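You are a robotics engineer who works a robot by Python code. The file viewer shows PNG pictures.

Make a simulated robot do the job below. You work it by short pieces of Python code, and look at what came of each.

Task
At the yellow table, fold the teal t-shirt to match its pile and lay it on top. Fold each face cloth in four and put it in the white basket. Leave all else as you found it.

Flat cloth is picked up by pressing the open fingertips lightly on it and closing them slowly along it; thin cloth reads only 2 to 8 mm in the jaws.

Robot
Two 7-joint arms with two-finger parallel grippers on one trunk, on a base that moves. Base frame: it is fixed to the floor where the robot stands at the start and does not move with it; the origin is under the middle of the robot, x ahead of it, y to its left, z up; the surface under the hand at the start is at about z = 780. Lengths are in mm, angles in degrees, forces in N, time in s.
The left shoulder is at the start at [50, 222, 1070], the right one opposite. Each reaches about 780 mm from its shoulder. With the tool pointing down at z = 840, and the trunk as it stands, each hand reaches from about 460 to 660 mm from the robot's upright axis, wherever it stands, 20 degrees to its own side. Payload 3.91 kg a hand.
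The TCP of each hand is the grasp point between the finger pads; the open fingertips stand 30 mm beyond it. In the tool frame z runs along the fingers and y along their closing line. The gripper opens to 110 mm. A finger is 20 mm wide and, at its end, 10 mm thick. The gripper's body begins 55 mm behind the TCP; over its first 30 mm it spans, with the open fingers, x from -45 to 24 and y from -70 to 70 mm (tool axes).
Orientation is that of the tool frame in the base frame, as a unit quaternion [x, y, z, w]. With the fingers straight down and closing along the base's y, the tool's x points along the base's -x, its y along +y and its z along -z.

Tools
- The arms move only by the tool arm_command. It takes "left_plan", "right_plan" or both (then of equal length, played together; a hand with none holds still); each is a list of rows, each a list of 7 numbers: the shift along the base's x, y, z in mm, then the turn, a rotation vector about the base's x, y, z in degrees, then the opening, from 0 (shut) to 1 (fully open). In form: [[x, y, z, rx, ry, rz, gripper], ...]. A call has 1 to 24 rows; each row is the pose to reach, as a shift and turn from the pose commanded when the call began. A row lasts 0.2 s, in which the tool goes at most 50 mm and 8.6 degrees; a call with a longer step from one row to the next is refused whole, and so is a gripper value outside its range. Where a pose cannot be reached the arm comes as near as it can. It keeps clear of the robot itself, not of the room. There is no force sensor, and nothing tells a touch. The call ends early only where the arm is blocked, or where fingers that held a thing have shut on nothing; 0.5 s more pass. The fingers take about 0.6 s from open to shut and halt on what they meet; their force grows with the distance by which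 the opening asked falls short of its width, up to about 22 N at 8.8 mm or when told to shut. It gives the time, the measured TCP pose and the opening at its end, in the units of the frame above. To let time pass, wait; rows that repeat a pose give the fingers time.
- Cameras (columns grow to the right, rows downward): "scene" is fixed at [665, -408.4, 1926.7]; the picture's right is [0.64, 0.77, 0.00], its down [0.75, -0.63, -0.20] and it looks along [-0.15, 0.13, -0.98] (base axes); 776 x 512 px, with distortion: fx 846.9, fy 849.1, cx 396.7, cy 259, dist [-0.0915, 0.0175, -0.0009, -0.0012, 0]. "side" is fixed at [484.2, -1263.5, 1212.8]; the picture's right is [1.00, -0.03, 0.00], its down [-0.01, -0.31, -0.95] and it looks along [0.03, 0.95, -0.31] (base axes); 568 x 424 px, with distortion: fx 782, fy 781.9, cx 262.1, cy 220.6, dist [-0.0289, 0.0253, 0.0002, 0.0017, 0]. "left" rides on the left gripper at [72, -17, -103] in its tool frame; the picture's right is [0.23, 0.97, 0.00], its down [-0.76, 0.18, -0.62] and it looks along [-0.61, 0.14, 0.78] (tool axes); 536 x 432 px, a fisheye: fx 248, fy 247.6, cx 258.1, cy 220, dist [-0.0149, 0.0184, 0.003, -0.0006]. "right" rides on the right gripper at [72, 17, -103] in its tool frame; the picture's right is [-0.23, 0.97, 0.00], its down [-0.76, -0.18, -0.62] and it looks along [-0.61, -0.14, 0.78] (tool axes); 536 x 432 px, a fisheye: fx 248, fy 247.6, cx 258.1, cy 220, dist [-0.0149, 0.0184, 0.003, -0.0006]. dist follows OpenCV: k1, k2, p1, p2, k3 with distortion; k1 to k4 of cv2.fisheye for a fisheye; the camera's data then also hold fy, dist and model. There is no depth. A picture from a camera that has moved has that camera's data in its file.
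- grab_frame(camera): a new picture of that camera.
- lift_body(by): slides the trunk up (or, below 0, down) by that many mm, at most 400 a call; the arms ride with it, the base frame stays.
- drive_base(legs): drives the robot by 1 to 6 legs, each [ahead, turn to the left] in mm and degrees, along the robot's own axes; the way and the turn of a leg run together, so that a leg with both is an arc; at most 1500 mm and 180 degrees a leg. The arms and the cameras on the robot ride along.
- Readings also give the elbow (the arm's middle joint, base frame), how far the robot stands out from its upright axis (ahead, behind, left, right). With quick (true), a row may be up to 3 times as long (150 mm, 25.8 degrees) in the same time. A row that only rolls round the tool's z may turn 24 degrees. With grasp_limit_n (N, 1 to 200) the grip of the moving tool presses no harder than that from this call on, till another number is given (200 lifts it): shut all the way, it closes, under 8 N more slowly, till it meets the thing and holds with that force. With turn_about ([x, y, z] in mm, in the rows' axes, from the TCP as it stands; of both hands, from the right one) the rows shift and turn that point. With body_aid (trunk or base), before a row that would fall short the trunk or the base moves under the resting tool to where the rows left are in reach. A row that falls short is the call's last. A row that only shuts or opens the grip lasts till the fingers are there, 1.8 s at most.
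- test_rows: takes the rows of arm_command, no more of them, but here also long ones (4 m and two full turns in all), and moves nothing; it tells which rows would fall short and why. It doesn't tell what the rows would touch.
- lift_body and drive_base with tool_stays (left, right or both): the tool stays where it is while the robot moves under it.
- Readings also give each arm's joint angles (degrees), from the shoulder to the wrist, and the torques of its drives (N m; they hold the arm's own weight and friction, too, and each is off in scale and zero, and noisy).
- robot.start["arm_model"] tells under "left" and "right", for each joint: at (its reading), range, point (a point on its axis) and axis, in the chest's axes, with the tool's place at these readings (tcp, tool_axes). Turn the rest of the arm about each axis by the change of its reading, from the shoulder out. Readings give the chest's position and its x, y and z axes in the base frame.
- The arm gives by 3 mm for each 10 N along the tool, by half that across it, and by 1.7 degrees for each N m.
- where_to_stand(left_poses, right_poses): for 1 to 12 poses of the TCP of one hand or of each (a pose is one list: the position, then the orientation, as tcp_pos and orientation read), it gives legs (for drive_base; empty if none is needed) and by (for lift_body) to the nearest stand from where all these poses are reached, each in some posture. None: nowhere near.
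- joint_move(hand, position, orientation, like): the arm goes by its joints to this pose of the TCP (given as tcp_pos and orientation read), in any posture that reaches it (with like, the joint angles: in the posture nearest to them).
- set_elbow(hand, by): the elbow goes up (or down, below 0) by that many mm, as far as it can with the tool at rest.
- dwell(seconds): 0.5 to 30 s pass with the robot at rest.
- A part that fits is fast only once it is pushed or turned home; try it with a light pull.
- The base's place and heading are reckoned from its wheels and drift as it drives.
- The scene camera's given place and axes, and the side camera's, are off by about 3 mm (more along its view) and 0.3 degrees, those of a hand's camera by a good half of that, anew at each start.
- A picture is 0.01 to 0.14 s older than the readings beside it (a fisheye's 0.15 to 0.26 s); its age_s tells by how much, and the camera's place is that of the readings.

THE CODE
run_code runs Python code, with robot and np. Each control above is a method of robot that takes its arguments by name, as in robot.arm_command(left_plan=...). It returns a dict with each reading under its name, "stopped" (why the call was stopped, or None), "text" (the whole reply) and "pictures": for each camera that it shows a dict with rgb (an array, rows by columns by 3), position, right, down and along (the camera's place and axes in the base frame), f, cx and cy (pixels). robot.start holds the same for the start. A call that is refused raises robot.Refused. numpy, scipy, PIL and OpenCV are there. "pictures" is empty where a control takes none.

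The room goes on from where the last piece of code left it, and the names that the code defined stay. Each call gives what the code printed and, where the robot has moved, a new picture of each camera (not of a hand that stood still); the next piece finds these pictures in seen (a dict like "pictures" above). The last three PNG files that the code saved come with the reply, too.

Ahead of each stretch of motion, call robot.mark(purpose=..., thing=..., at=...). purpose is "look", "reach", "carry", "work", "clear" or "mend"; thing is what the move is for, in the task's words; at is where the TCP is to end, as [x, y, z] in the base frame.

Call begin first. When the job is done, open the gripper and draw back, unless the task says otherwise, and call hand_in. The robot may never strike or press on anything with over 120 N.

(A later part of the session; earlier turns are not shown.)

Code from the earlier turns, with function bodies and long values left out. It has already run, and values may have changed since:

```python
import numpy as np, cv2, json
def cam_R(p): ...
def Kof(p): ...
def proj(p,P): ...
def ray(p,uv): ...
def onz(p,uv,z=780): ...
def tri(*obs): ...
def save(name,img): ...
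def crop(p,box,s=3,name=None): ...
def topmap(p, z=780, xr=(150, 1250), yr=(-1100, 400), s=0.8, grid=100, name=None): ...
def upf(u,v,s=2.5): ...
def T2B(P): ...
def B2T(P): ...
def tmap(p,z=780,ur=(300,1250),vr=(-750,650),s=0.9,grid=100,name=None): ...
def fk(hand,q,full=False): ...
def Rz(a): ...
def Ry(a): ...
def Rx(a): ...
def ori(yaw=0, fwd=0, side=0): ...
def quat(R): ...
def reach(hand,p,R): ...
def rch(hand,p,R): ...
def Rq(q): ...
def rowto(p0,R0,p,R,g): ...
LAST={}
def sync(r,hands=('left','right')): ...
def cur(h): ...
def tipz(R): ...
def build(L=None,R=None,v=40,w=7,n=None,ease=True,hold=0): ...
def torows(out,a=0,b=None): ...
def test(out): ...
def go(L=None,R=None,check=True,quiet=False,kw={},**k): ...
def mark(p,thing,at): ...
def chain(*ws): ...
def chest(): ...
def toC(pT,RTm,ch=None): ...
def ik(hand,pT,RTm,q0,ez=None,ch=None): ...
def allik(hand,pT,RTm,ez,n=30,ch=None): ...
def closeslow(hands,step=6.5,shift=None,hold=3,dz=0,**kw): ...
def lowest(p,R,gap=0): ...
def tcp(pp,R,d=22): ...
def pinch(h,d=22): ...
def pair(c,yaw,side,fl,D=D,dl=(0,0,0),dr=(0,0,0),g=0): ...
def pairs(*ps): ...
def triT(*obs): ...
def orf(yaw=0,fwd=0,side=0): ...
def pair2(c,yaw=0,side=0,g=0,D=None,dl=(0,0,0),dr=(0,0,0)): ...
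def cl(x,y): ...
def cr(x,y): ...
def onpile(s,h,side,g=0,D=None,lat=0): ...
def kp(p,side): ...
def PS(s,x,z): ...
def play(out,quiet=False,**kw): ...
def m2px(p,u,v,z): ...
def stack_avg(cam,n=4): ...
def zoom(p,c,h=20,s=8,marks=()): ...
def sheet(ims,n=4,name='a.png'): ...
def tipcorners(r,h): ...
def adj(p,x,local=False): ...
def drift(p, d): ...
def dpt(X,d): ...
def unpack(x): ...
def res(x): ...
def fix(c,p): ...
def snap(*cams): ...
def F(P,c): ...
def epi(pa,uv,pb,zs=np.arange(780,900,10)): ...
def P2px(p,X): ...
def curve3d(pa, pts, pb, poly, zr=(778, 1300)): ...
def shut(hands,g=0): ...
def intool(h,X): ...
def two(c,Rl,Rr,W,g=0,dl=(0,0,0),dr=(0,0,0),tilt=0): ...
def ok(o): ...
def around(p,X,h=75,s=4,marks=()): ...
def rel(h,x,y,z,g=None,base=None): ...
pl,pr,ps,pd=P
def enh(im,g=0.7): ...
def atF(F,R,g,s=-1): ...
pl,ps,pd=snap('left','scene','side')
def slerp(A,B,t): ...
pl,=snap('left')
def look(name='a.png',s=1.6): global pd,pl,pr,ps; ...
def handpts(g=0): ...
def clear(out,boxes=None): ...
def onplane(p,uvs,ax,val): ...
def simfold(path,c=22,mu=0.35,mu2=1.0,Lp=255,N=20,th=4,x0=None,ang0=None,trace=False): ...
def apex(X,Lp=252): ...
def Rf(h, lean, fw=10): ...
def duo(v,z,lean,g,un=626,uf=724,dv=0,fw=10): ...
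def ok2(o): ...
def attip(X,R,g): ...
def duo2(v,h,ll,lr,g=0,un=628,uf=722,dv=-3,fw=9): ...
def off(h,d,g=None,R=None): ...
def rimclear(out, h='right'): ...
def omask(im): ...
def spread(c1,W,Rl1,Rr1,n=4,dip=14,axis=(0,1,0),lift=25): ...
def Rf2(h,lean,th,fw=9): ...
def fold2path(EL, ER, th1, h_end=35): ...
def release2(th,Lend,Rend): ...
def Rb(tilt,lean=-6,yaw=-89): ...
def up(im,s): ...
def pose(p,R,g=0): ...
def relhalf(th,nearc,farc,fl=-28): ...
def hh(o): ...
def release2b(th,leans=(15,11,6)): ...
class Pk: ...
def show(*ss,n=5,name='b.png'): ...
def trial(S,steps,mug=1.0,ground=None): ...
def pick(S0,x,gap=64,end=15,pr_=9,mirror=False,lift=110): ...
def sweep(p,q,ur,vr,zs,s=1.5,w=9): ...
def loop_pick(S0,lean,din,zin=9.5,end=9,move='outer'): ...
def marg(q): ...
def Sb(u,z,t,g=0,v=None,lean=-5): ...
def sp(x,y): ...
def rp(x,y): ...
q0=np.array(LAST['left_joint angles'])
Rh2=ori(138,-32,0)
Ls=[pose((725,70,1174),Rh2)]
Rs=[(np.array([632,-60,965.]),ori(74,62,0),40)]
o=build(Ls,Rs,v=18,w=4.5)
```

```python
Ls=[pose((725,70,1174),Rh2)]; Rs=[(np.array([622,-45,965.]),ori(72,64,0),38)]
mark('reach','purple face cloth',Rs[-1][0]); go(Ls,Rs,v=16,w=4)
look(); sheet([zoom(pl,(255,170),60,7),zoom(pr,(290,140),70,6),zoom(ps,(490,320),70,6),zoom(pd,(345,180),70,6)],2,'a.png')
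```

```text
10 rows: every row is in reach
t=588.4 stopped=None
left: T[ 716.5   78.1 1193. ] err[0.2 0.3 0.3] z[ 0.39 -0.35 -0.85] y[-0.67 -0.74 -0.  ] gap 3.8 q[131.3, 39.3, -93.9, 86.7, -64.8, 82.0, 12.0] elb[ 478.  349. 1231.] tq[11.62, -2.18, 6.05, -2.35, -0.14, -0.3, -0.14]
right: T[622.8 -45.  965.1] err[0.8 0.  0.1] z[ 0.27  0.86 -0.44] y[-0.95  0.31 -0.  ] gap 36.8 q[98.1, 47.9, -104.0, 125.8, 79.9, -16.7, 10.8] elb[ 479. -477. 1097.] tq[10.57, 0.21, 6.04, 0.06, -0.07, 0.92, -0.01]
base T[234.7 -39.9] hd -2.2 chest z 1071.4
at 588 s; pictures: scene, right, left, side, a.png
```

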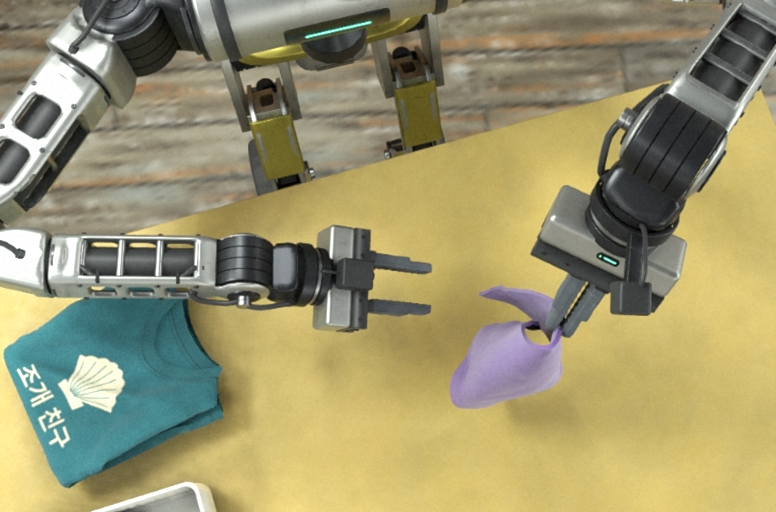

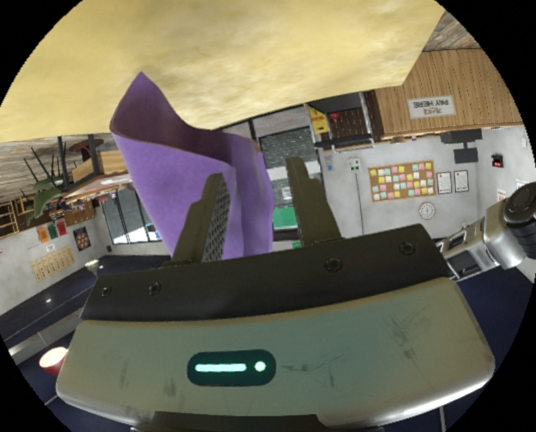

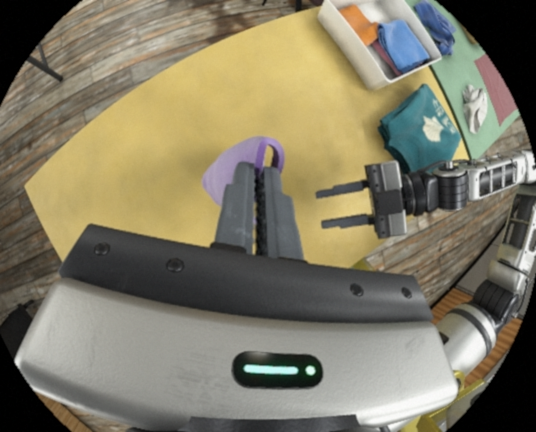

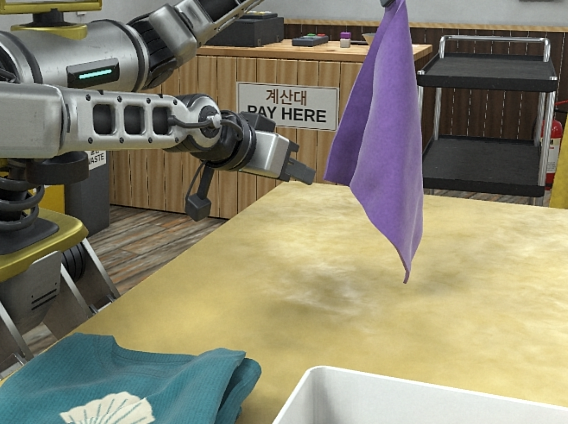

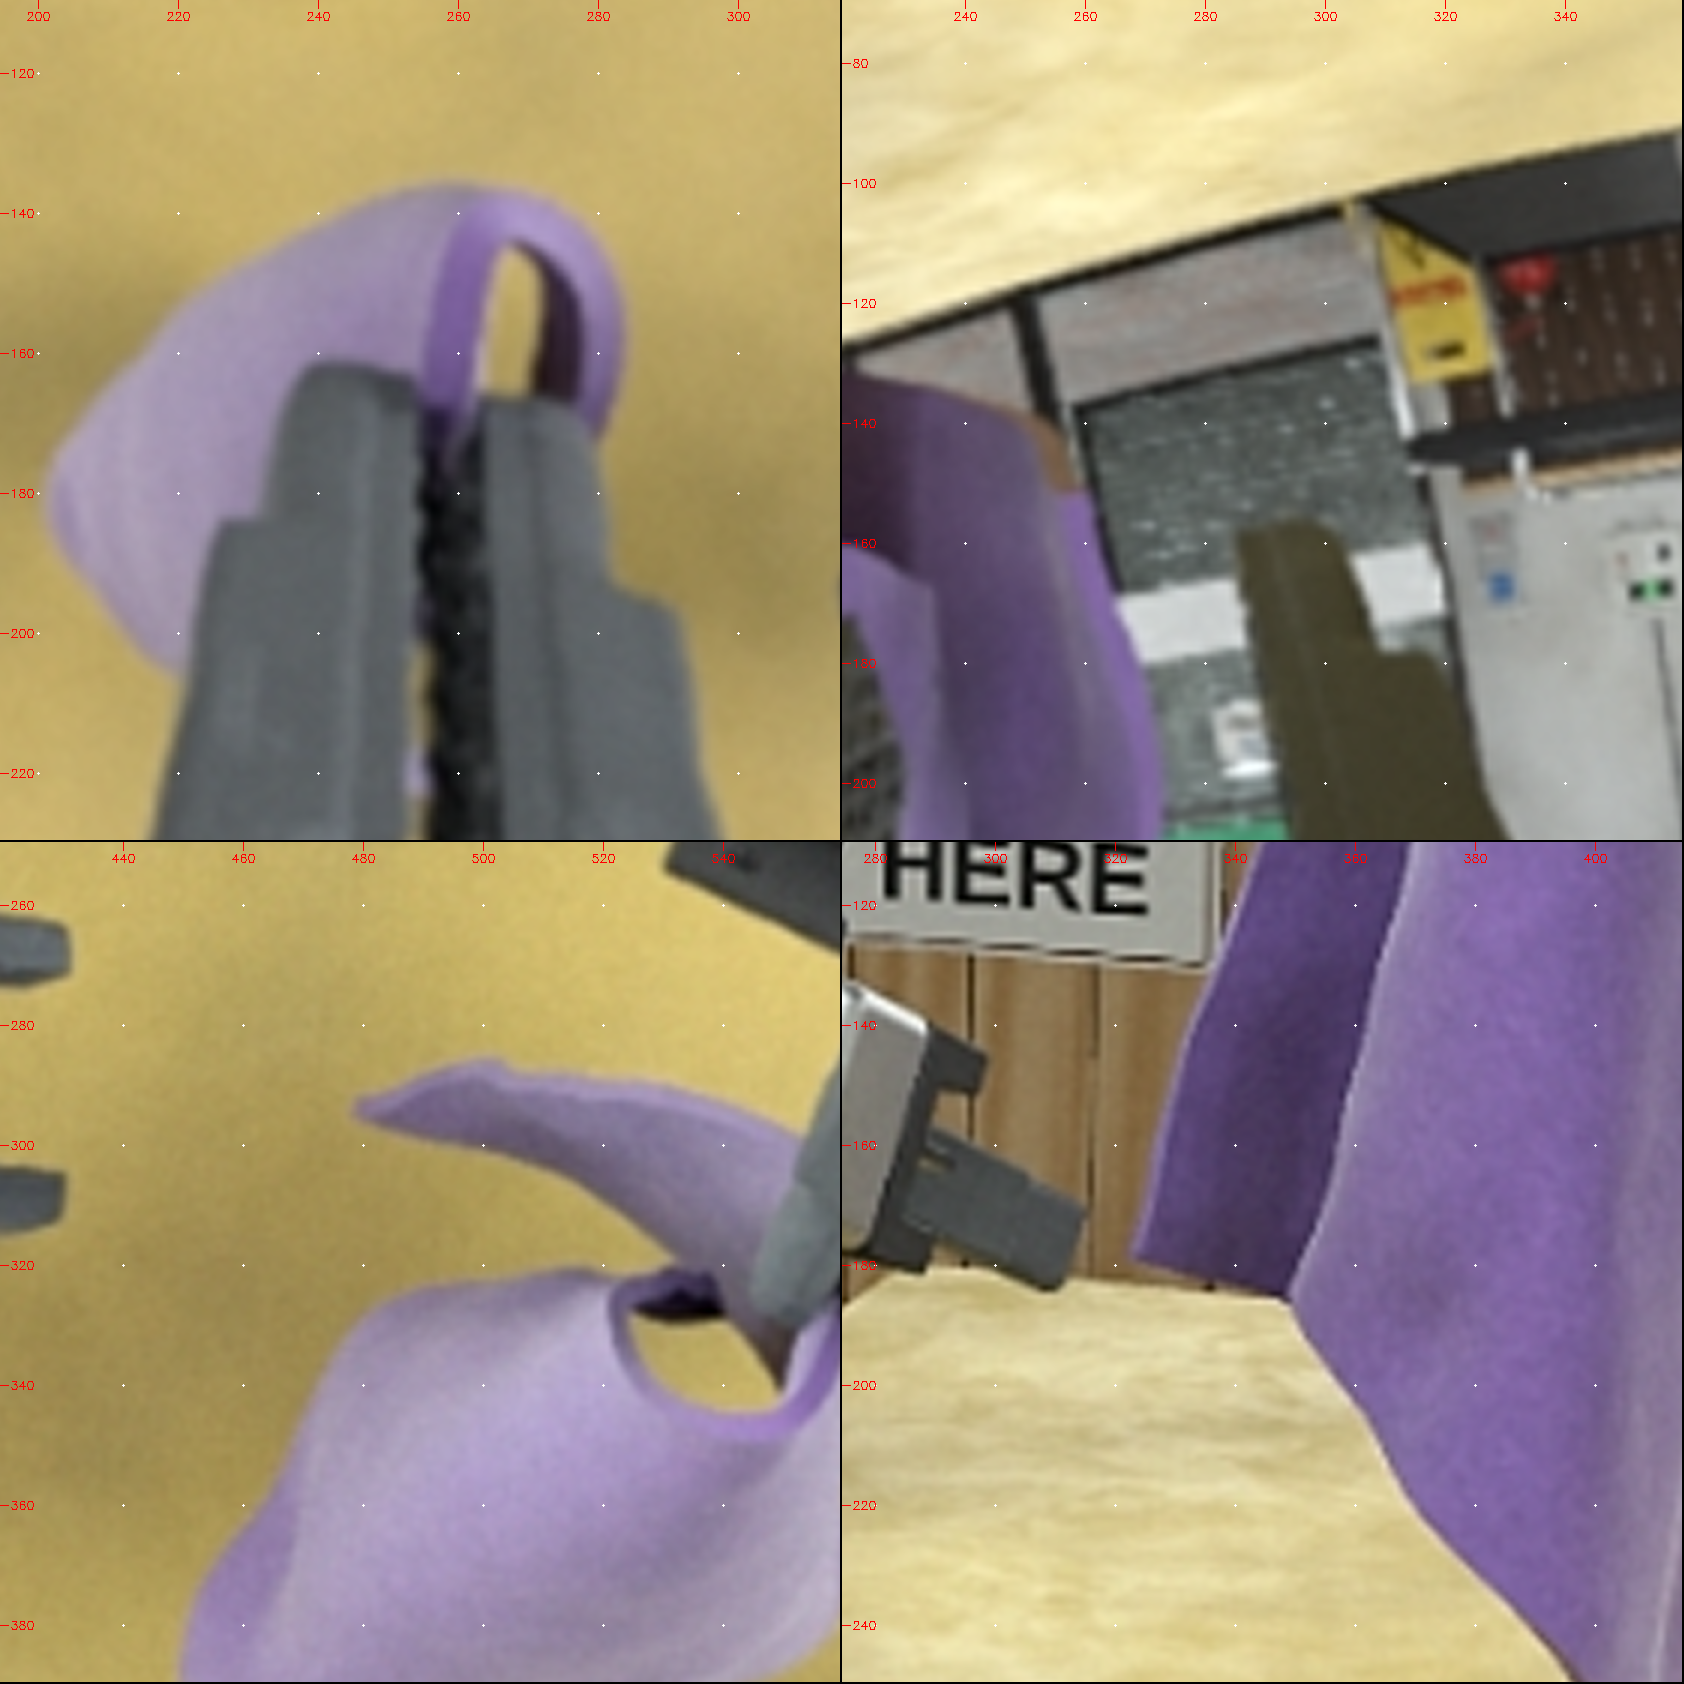

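```python
K,e=triT((ps,(478.5,294)),(pd,(322.8,178.5)),(pr,(260.5,152))); print(K,e)
print('lower',triT((ps,(500,286)),(pr,(256,141))), triT((ps,(510,288)),(pr,(250,140))))
print('upper',triT((ps,(500,300)),(pd,(332,142))),triT((ps,(490,298)),(pd,(327,158))))
print(intool('right',K))
sheet([zoom(pl,(258,185),30,14),zoom(ps,(555,325),30,14),zoom(pd,(392,20),30,14),zoom(pr,(255,170),30,14)],2,'a.png')
```

```text
[648.1  38.9 933.5] [[0.2, -0.7], [-0.3, -0.1], [-1.4, -0.0]]
lower (array([652. ,  64.9, 922.2]), [[-0.7, 5.9], [7.5, -0.1]]) (array([659.6,  75. , 919.1]), [[-1.2, 8.0], [9.7, -0.2]])
upper (array([662.6,  51.1, 982.8]), [[-2.9, -4.5], [4.4, 0.4]]) (array([656.4,  44.6, 961.4]), [[-2.0, -3.2], [3.2, 0.3]])
[[-10.2   1.1  92.8]]
at 588 s; pictures: a.png
```

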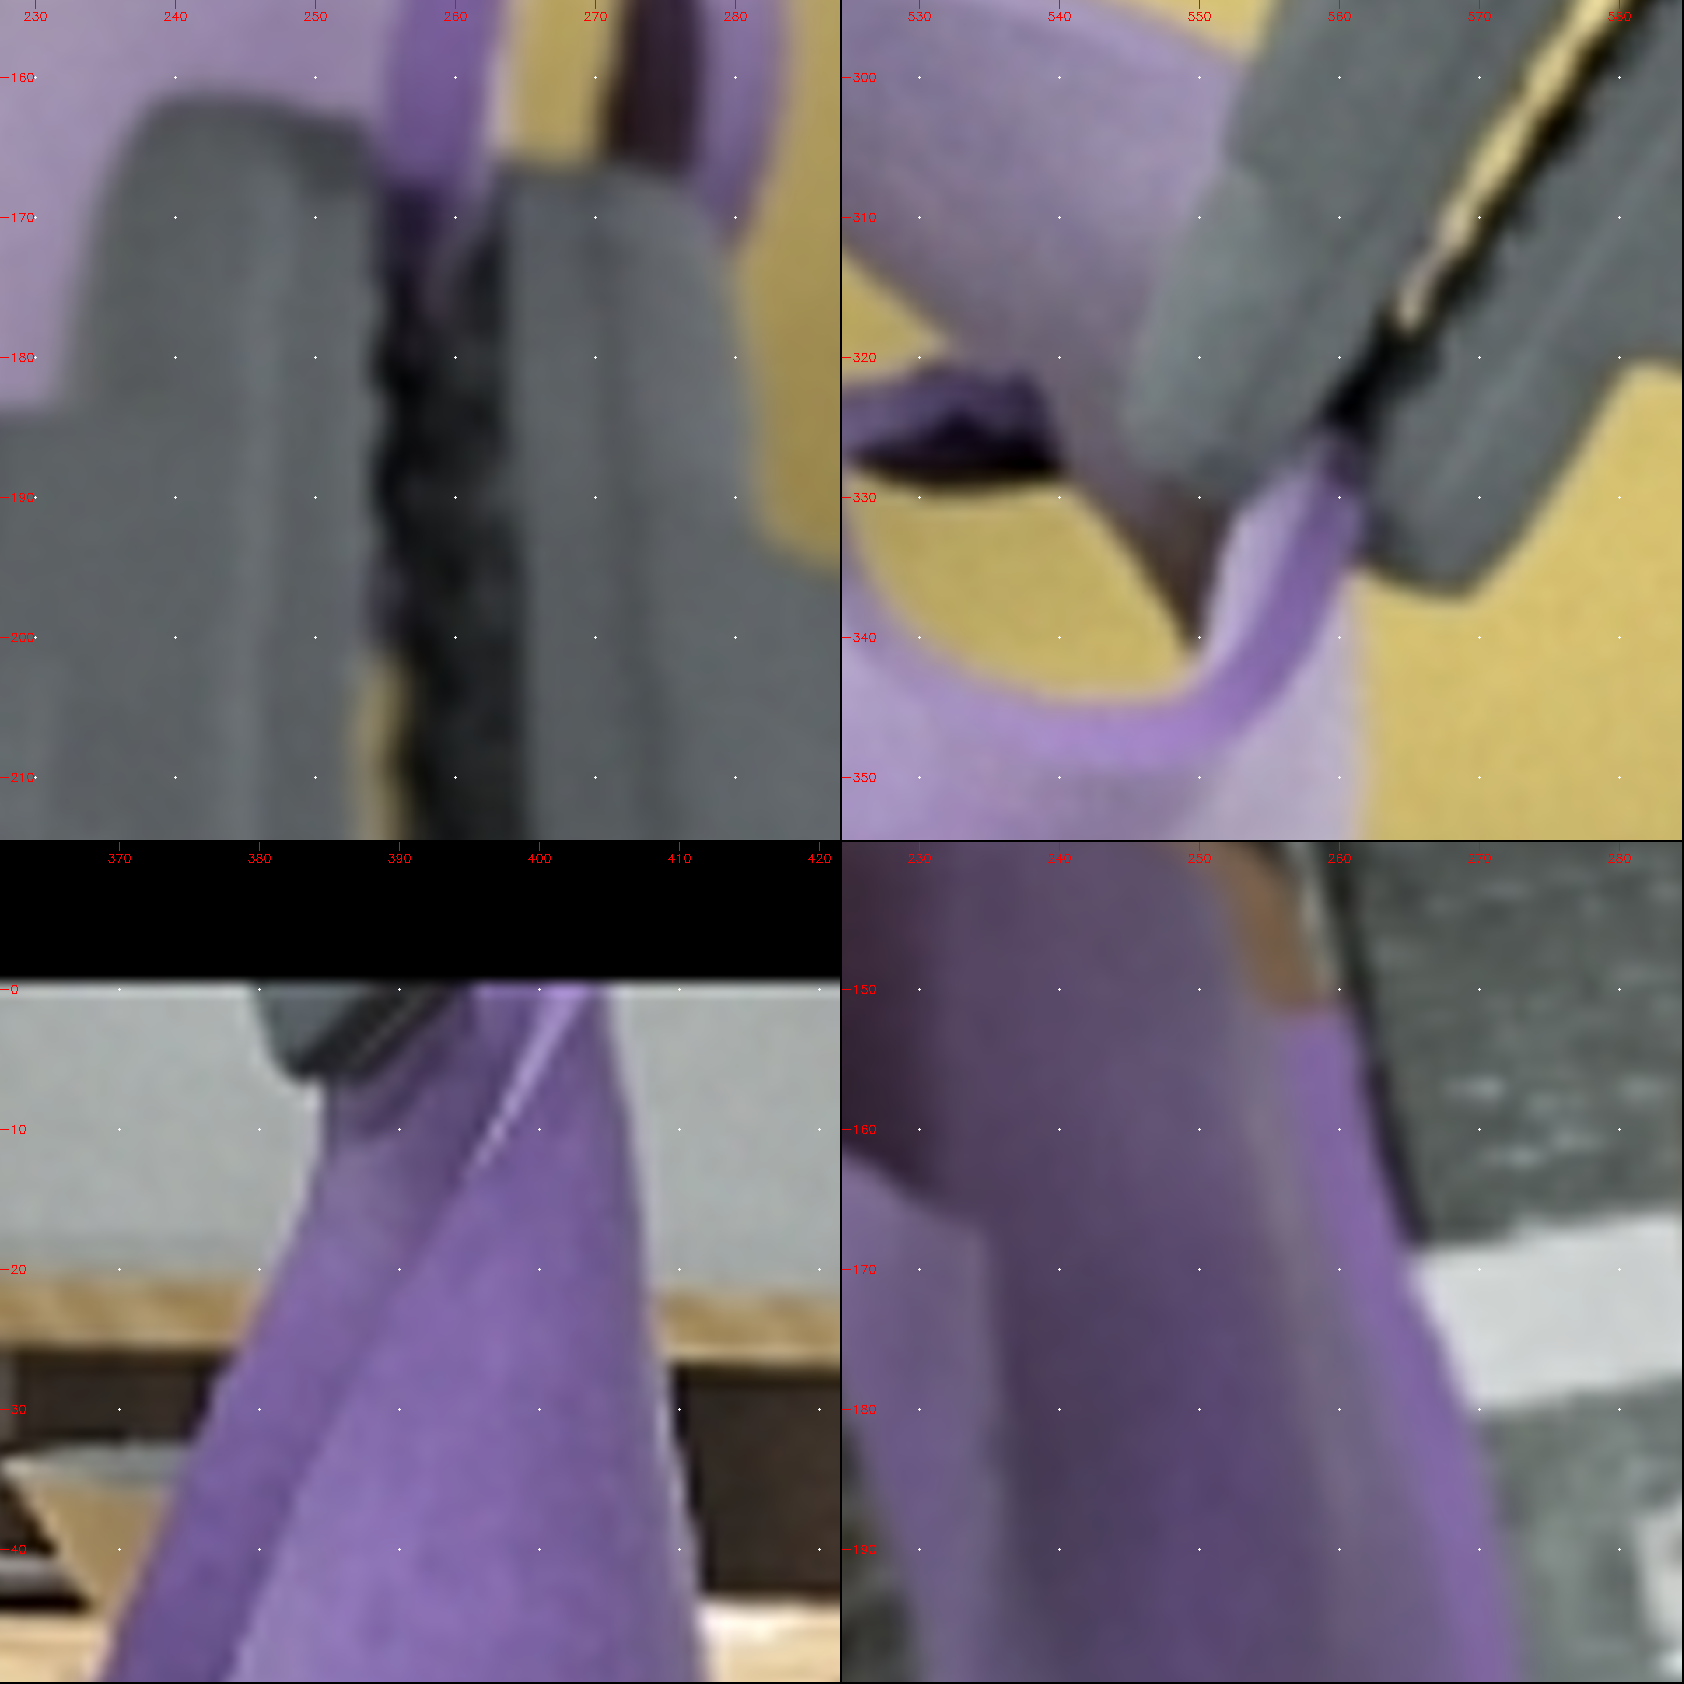

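```python
print(triT((ps,(540,328)),(pr,(235,167))),triT((ps,(537,321)),(pr,(235,167))))
print(onplane(pr,[(235,167)],1,60).round(),onplane(pr,[(235,167)],1,90).round(), onplane(pd,[(349,185)],1,20).round(), onplane(ps,[(480,325),(500,323)],2,930).round())
Rg=ori(78,67,0); Tg=K+[1,2,0]-14*Rg[:,0]-5*Rg[:,2]; print(Tg.round())
Rs=[(Tg-45*Rg[:,2],Rg,36),(Tg,Rg,34)]
o=build(None,Rs,v=20); print(ok2(o),hh(o) if 'left' in o else '',len(o['right']))
```

```text
(array([707.1,  95.9, 939.9]), [[0.3, -1.5], [-1.6, 0.1]]) (array([701.4,  93.1, 940.6]), [[-0.3, 1.6], [1.5, -0.1]])
[[685.  60. 941.]] [[702.  90. 940.]] [[691.  20. 933.]] [[684.  29. 930.]
 [689.  53. 930.]]
[649.  42. 948.]
(True, '7 rows: every row is in reach')  7
at 592 s; pictures: scene, side
```

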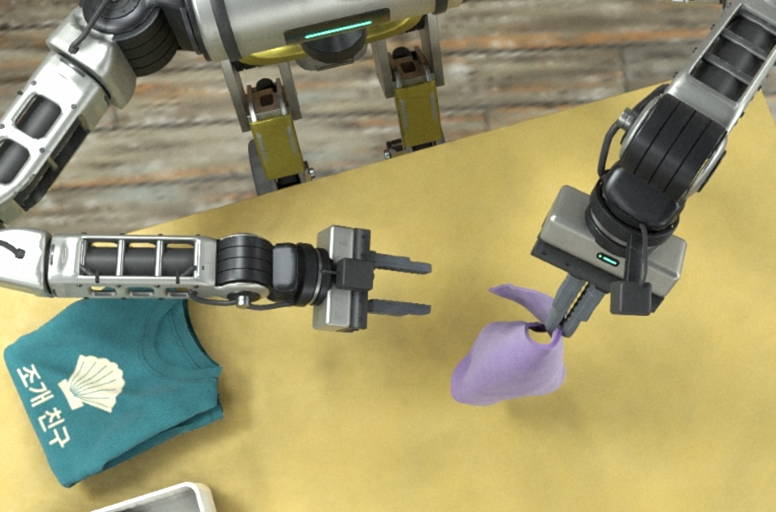

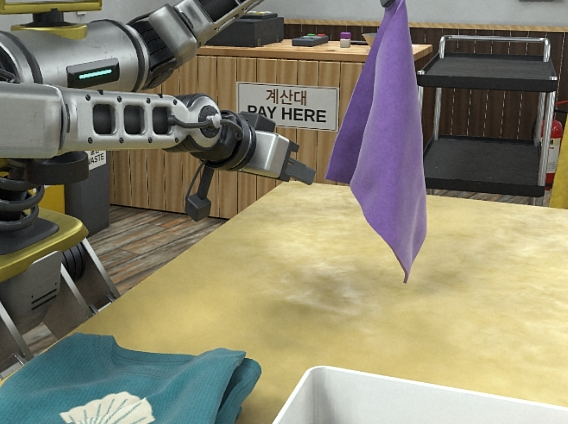

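```python
Tg=Tg+[0.5,4,0]
Rs=[(Tg-45*Rg[:,2],Rg,36),(Tg,Rg,32)]
mark('reach','purple face cloth',Tg); go(None,Rs,v=20,quiet=True)
look(); sheet([zoom(pl,(258,175),40,10),zoom(pr,(255,180),60,7),zoom(ps,(490,300),60,7),zoom(pd,(330,170),40,10)],2,'a.png')
```

```text
7 rows: every row is in reach
at 594 s; pictures: scene, right, side, a.png
```

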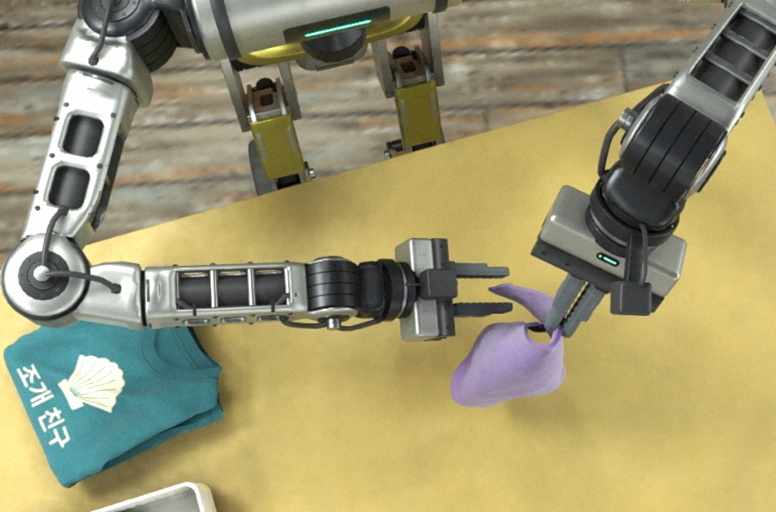

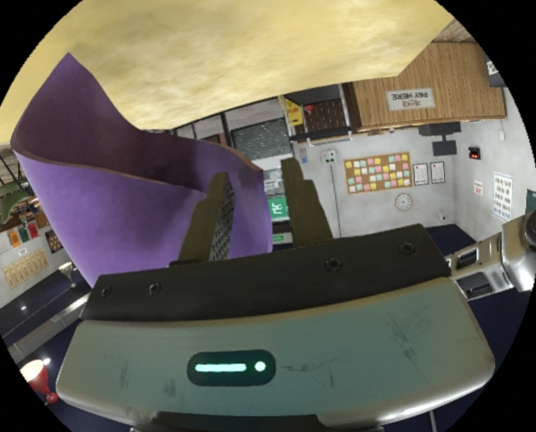

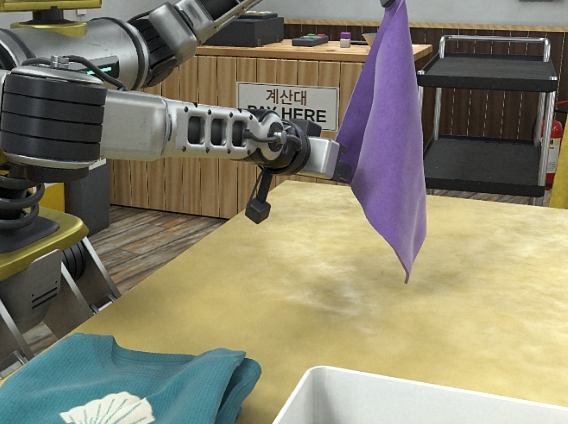

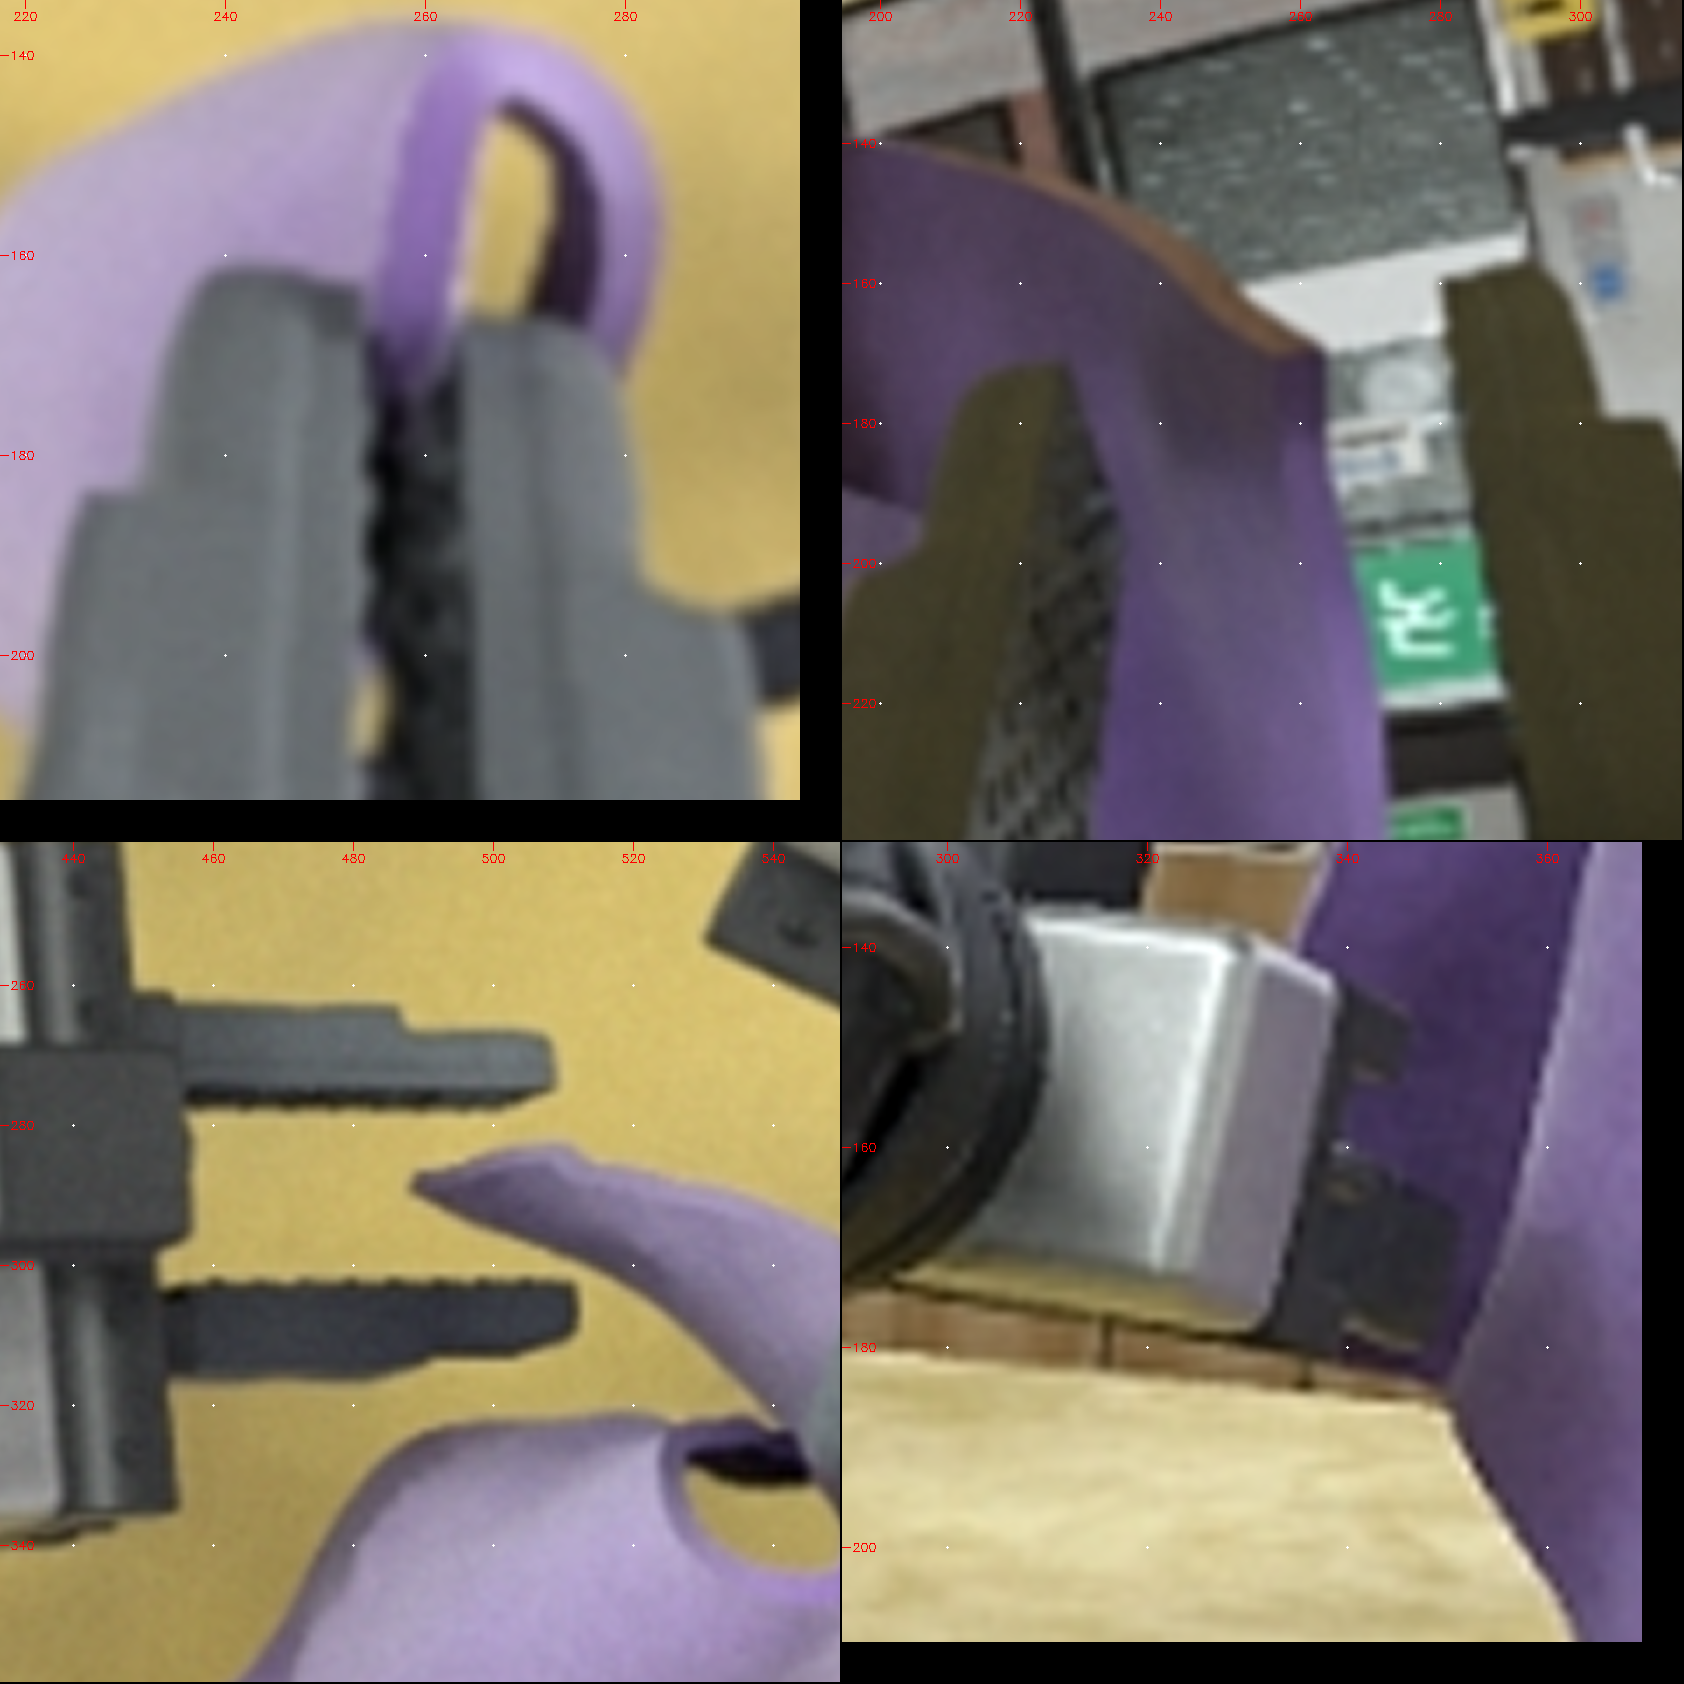

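```python
K2,e=triT((ps,(488.5,288.5)),(pr,(261,170))); kt=intool('right',K2)[0]; print(K2,e,kt)
sh=cur('right')[1]@np.array([kt[0]-14,0,kt[2]-6]); print(sh.round(1))
if np.linalg.norm(sh)>12: raise SystemExit
closeslow(['right'],step=10,shift={'right':sh},hold=1)
look(); sheet([zoom(pl,(258,175),40,10),zoom(pr,(255,180),60,7),zoom(ps,(490,300),60,7)],2,'a.png')
```

```text
[644.8  52.3 931.6] [[0.0, -0.7], [-1.7, 0.1]] [13.3  6.2 11.5]
[ 1.1  5.2 -1.5]
t=595.0 stopped=None
left: T[ 716.5   78.1 1192.8] err[0.2 0.3 0.1] z[ 0.39 -0.36 -0.85] y[-0.67 -0.74  0.  ] gap 3.8 q[131.1, 39.6, -94.0, 87.3, -65.0, 81.6, 12.2] elb[ 479.  350. 1233.] tq[11.9, -2.37, 6.01, -2.47, -0.2, -0.25, -0.09]
right: T[650.8  50.6 946.7] err[-0.1 -0.4 -0.1] z[ 0.19  0.9  -0.39] y[-0.98  0.2  -0.  ] gap 2.9 q[92.9, 27.8, -103.7, 109.0, 83.6, -10.6, 5.0] elb[ 542. -392. 1084.] tq[12.09, -0.16, 6.7, -0.19, -0.06, 1.01, -0.02]
base T[234.7 -39.9] hd -2.2 chest z 1074.5
at 595 s; pictures: scene, right, side, a.png
```

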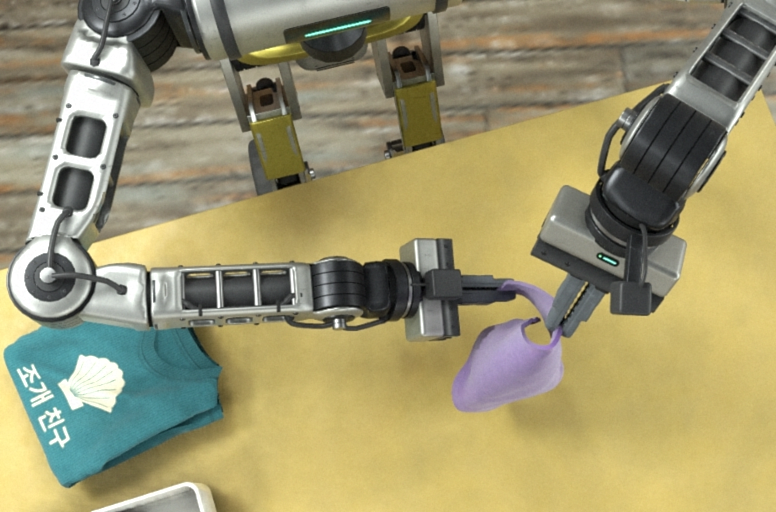

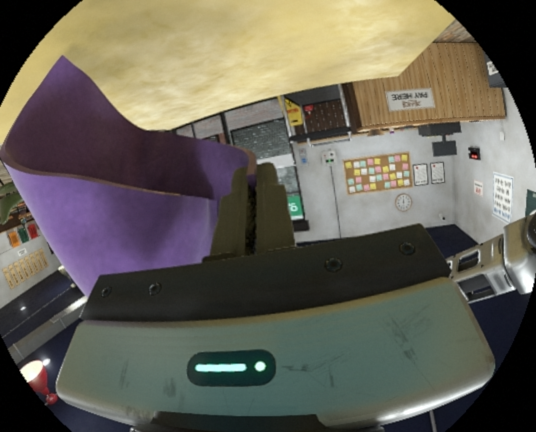

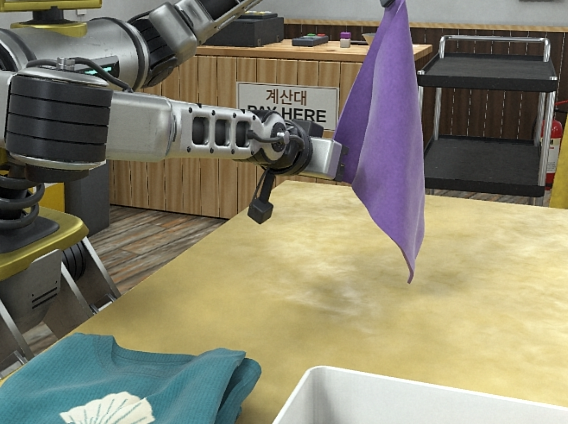

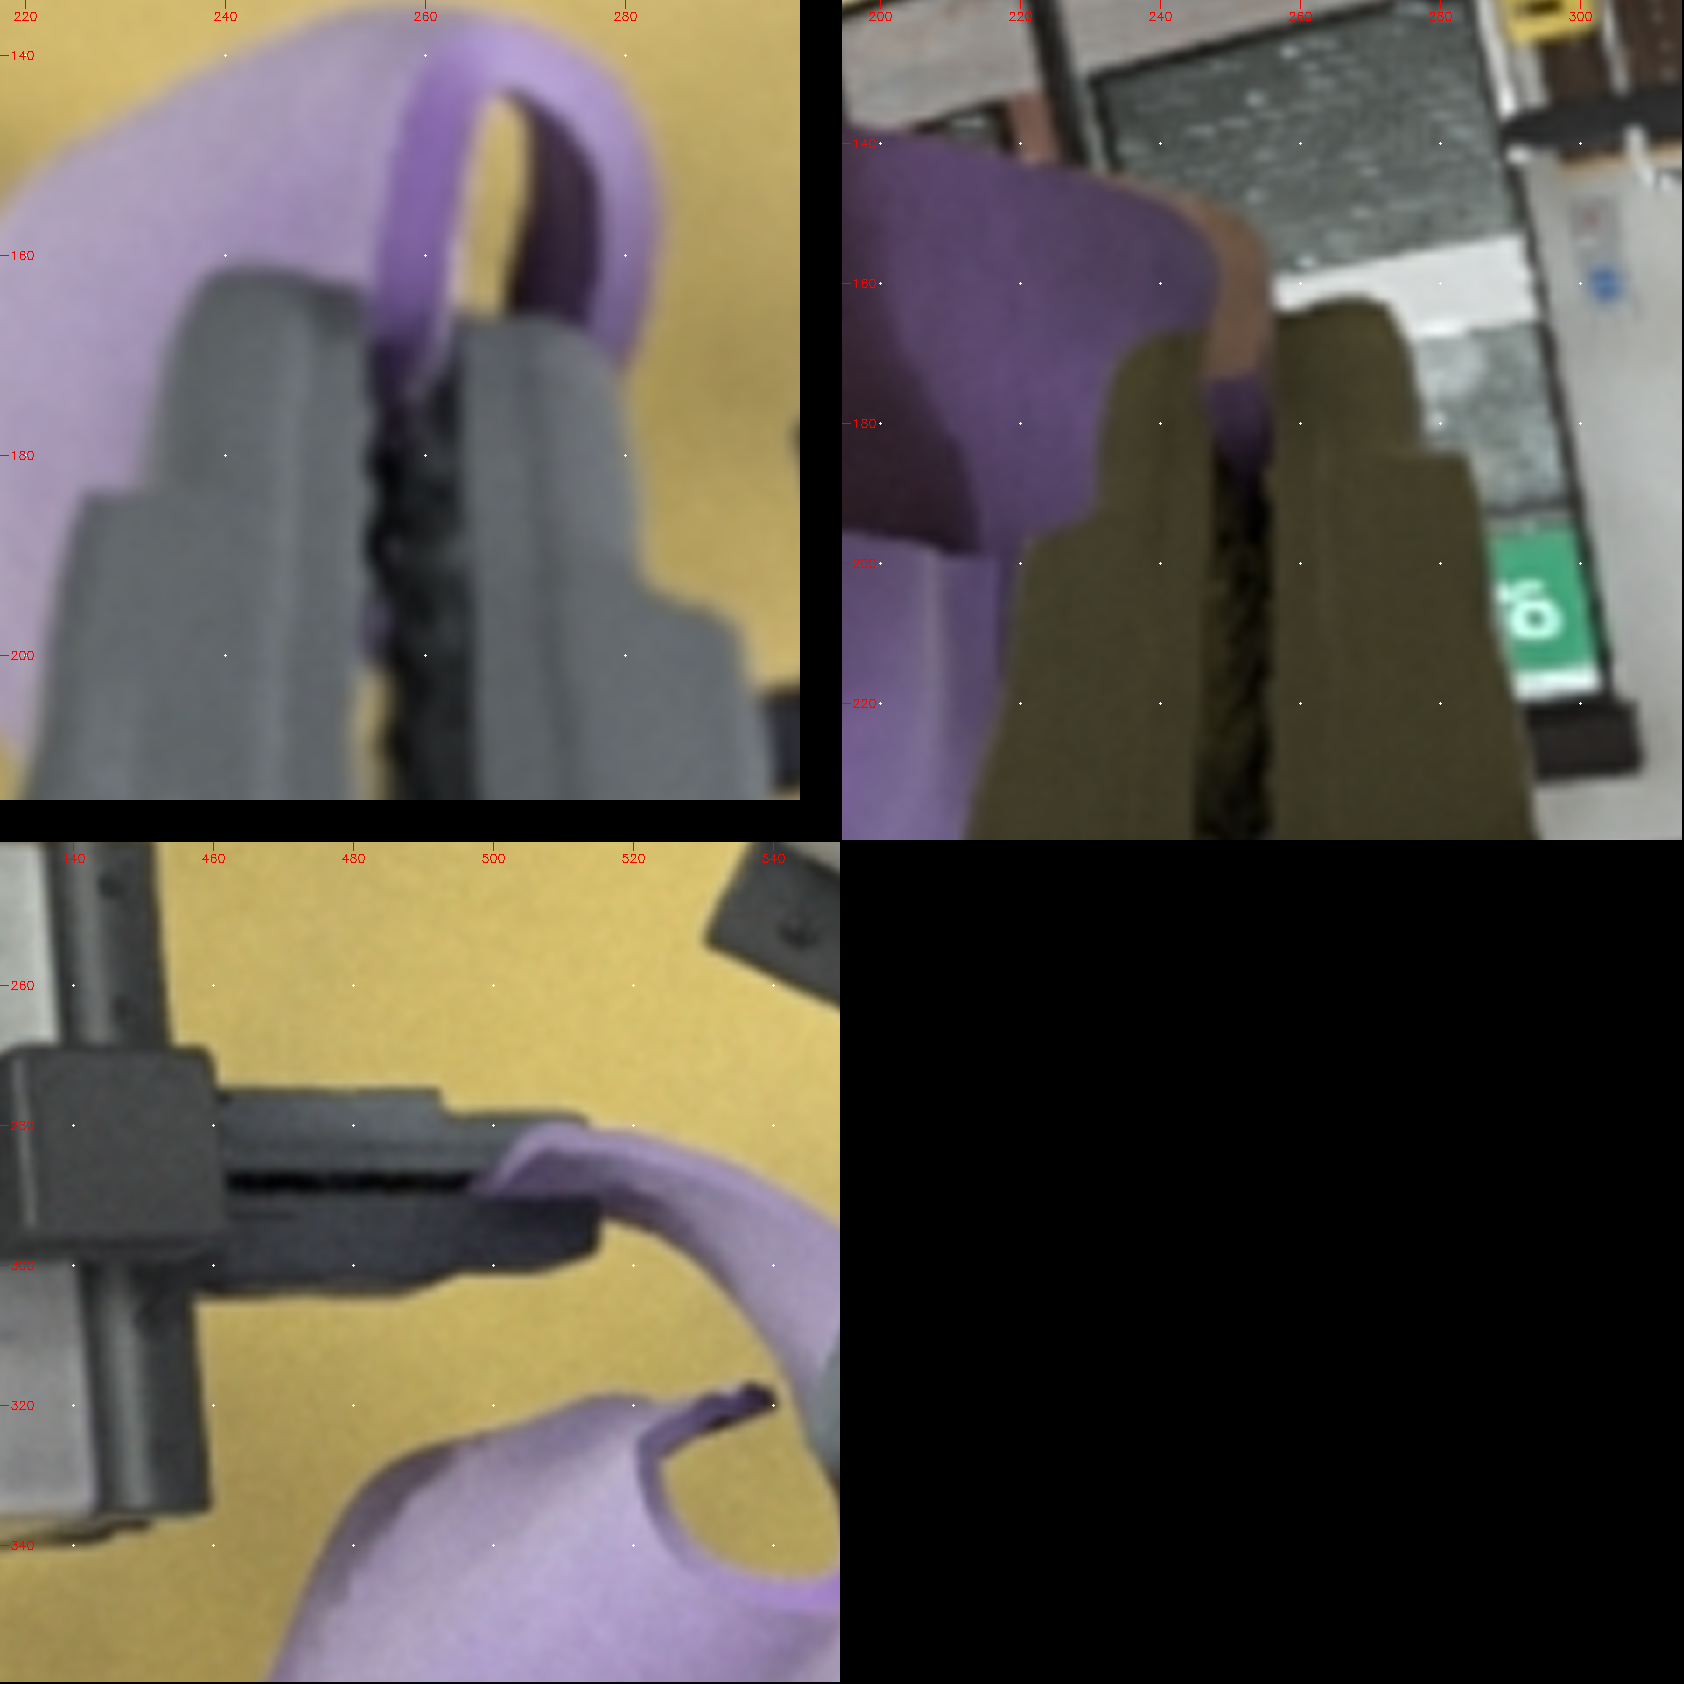

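```python
print(np.linalg.norm(pinch('left')-pinch('right')))
RlP=Rx(-30)@ori(257,0,0); RrP=ori(90,6,0); WP=240
def spread2(c1,W,Rl1,Rr1,n=5,dip=16,lift=25):
    pl_,pr_=pinch('left'),pinch('right'); A0,B0=cur('left')[1],cur('right')[1]
    c0=(pl_+pr_)/2; d0=pl_-pr_; W0=np.linalg.norm(d0); d0=d0/W0; d1=np.array([0,1.,0]); om=np.arccos(np.clip(d0@d1,-1,1)); Ls,Rs=[],[]
    for t,s in zip((.12,.32,.55,.78,1),(.25,.5,.72,.88,1)):
        d=(np.sin((1-t)*om)*d0+np.sin(t*om)*d1)/np.sin(om); w=W0+(W-W0)*t-dip*np.sin(np.pi*t**.7); c=c0+(np.array(c1)-c0)*t+[0,0,lift*np.sin(np.pi*t)]
        Ls.append(pose(c+d*w/2,slerp(A0,Rl1,s))); Rs.append(pose(c-d*w/2,slerp(B0,Rr1,t)))
    return Ls,Rs
Ls,Rs=spread2((610,-10,1062),WP,Ry(-10)@RlP,Ry(-10)@RrP)
o=build(Ls,Rs,v=22,w=6.5); print(ok2(o),hh(o),len(o['left']))
print([int(np.linalg.norm(a[0]+22*a[1][:,2]-b[0]-22*b[1][:,2])) for a,b in zip(o['left'],o['right'])])
L2,R2=pairs(*[two((u,-10,z),RlP,RrP,WP,tilt=t) for u,z,t in((610,1043,10),(630,1031,10),(661,1016,10),(700,982,10),(742,937,10),(692,874,20),(630,808,29))])
o3=build(Ls+L2,Rs+R2,v=40,w=8); print(ok2(o3),clear(o3))
```

```text
245.90518386322455
(True, '21 rows: every row is in reach') 160 21
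[245, 242, 240, 238, 235, 232, 230, 228, 228, 228, 228, 227, 227, 228, 229, 230, 232, 234, 236, 238, 240]
(True, '30 rows: every row is in reach') {'left': {'tipz': 793, 'bodyz': 819, 'pile': 381, 'basket': 443}, 'right': {'tipz': 795, 'bodyz': 839, 'pile': 57, 'basket': 169}}
at 596 s; pictures: scene, side
```

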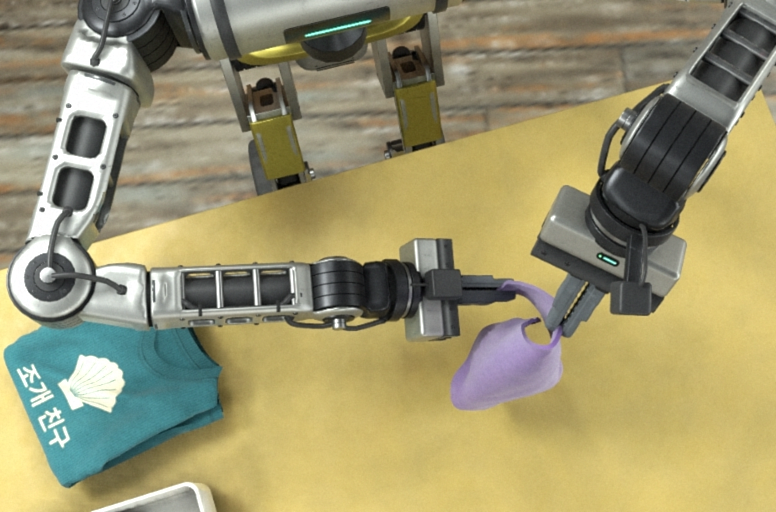

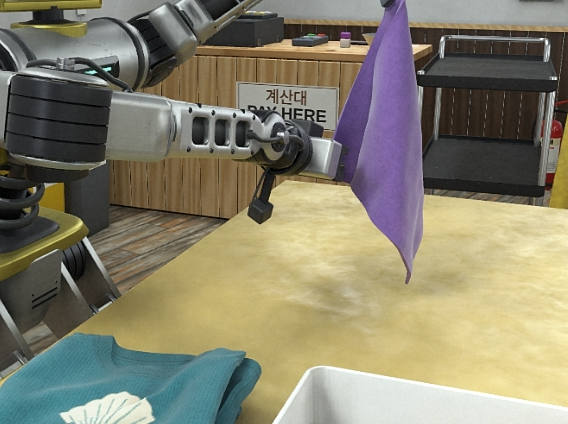

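```python
mark('work','purple face cloth',Rs[-1][0]); play(o)
look(); sheet([zoom(pl,(258,175),70,6),zoom(pr,(255,170),70,6),zoom(ps,(440,290),120,3.5 if False else 3),zoom(pd,(310,190),140,3)],2,'a.png')
```

```text
t=600.3 stopped=None
left: T[ 606.9  121.2 1081.3] err[0.2 0.2 0.5] z[ 0.15 -0.5  -0.85] y[ 0.94 -0.2   0.28] gap 3.8 q[141.3, 62.9, -114.2, 117.5, -49.8, 70.1, 127.4] elb[ 399.  435. 1184.] tq[7.98, -5.45, 6.05, -2.44, 0.18, -0.1, -0.1]
right: T[ 605.9 -132.5 1083.7] err[-0.3 -0.2  0.2] z[ 0.17  0.1  -0.98] y[-0.98 -0.   -0.17] gap 2.9 q[130.8, 33.9, -98.1, 108.2, 119.2, -85.2, -19.4] elb[ 466. -418. 1237.] tq[9.9, -0.62, 4.82, -3.23, -0.13, 0.3, -0.11]
base T[234.7 -39.9] hd -2.2 chest z 1070.8
at 600 s; pictures: scene, right, left, side, a.png
```

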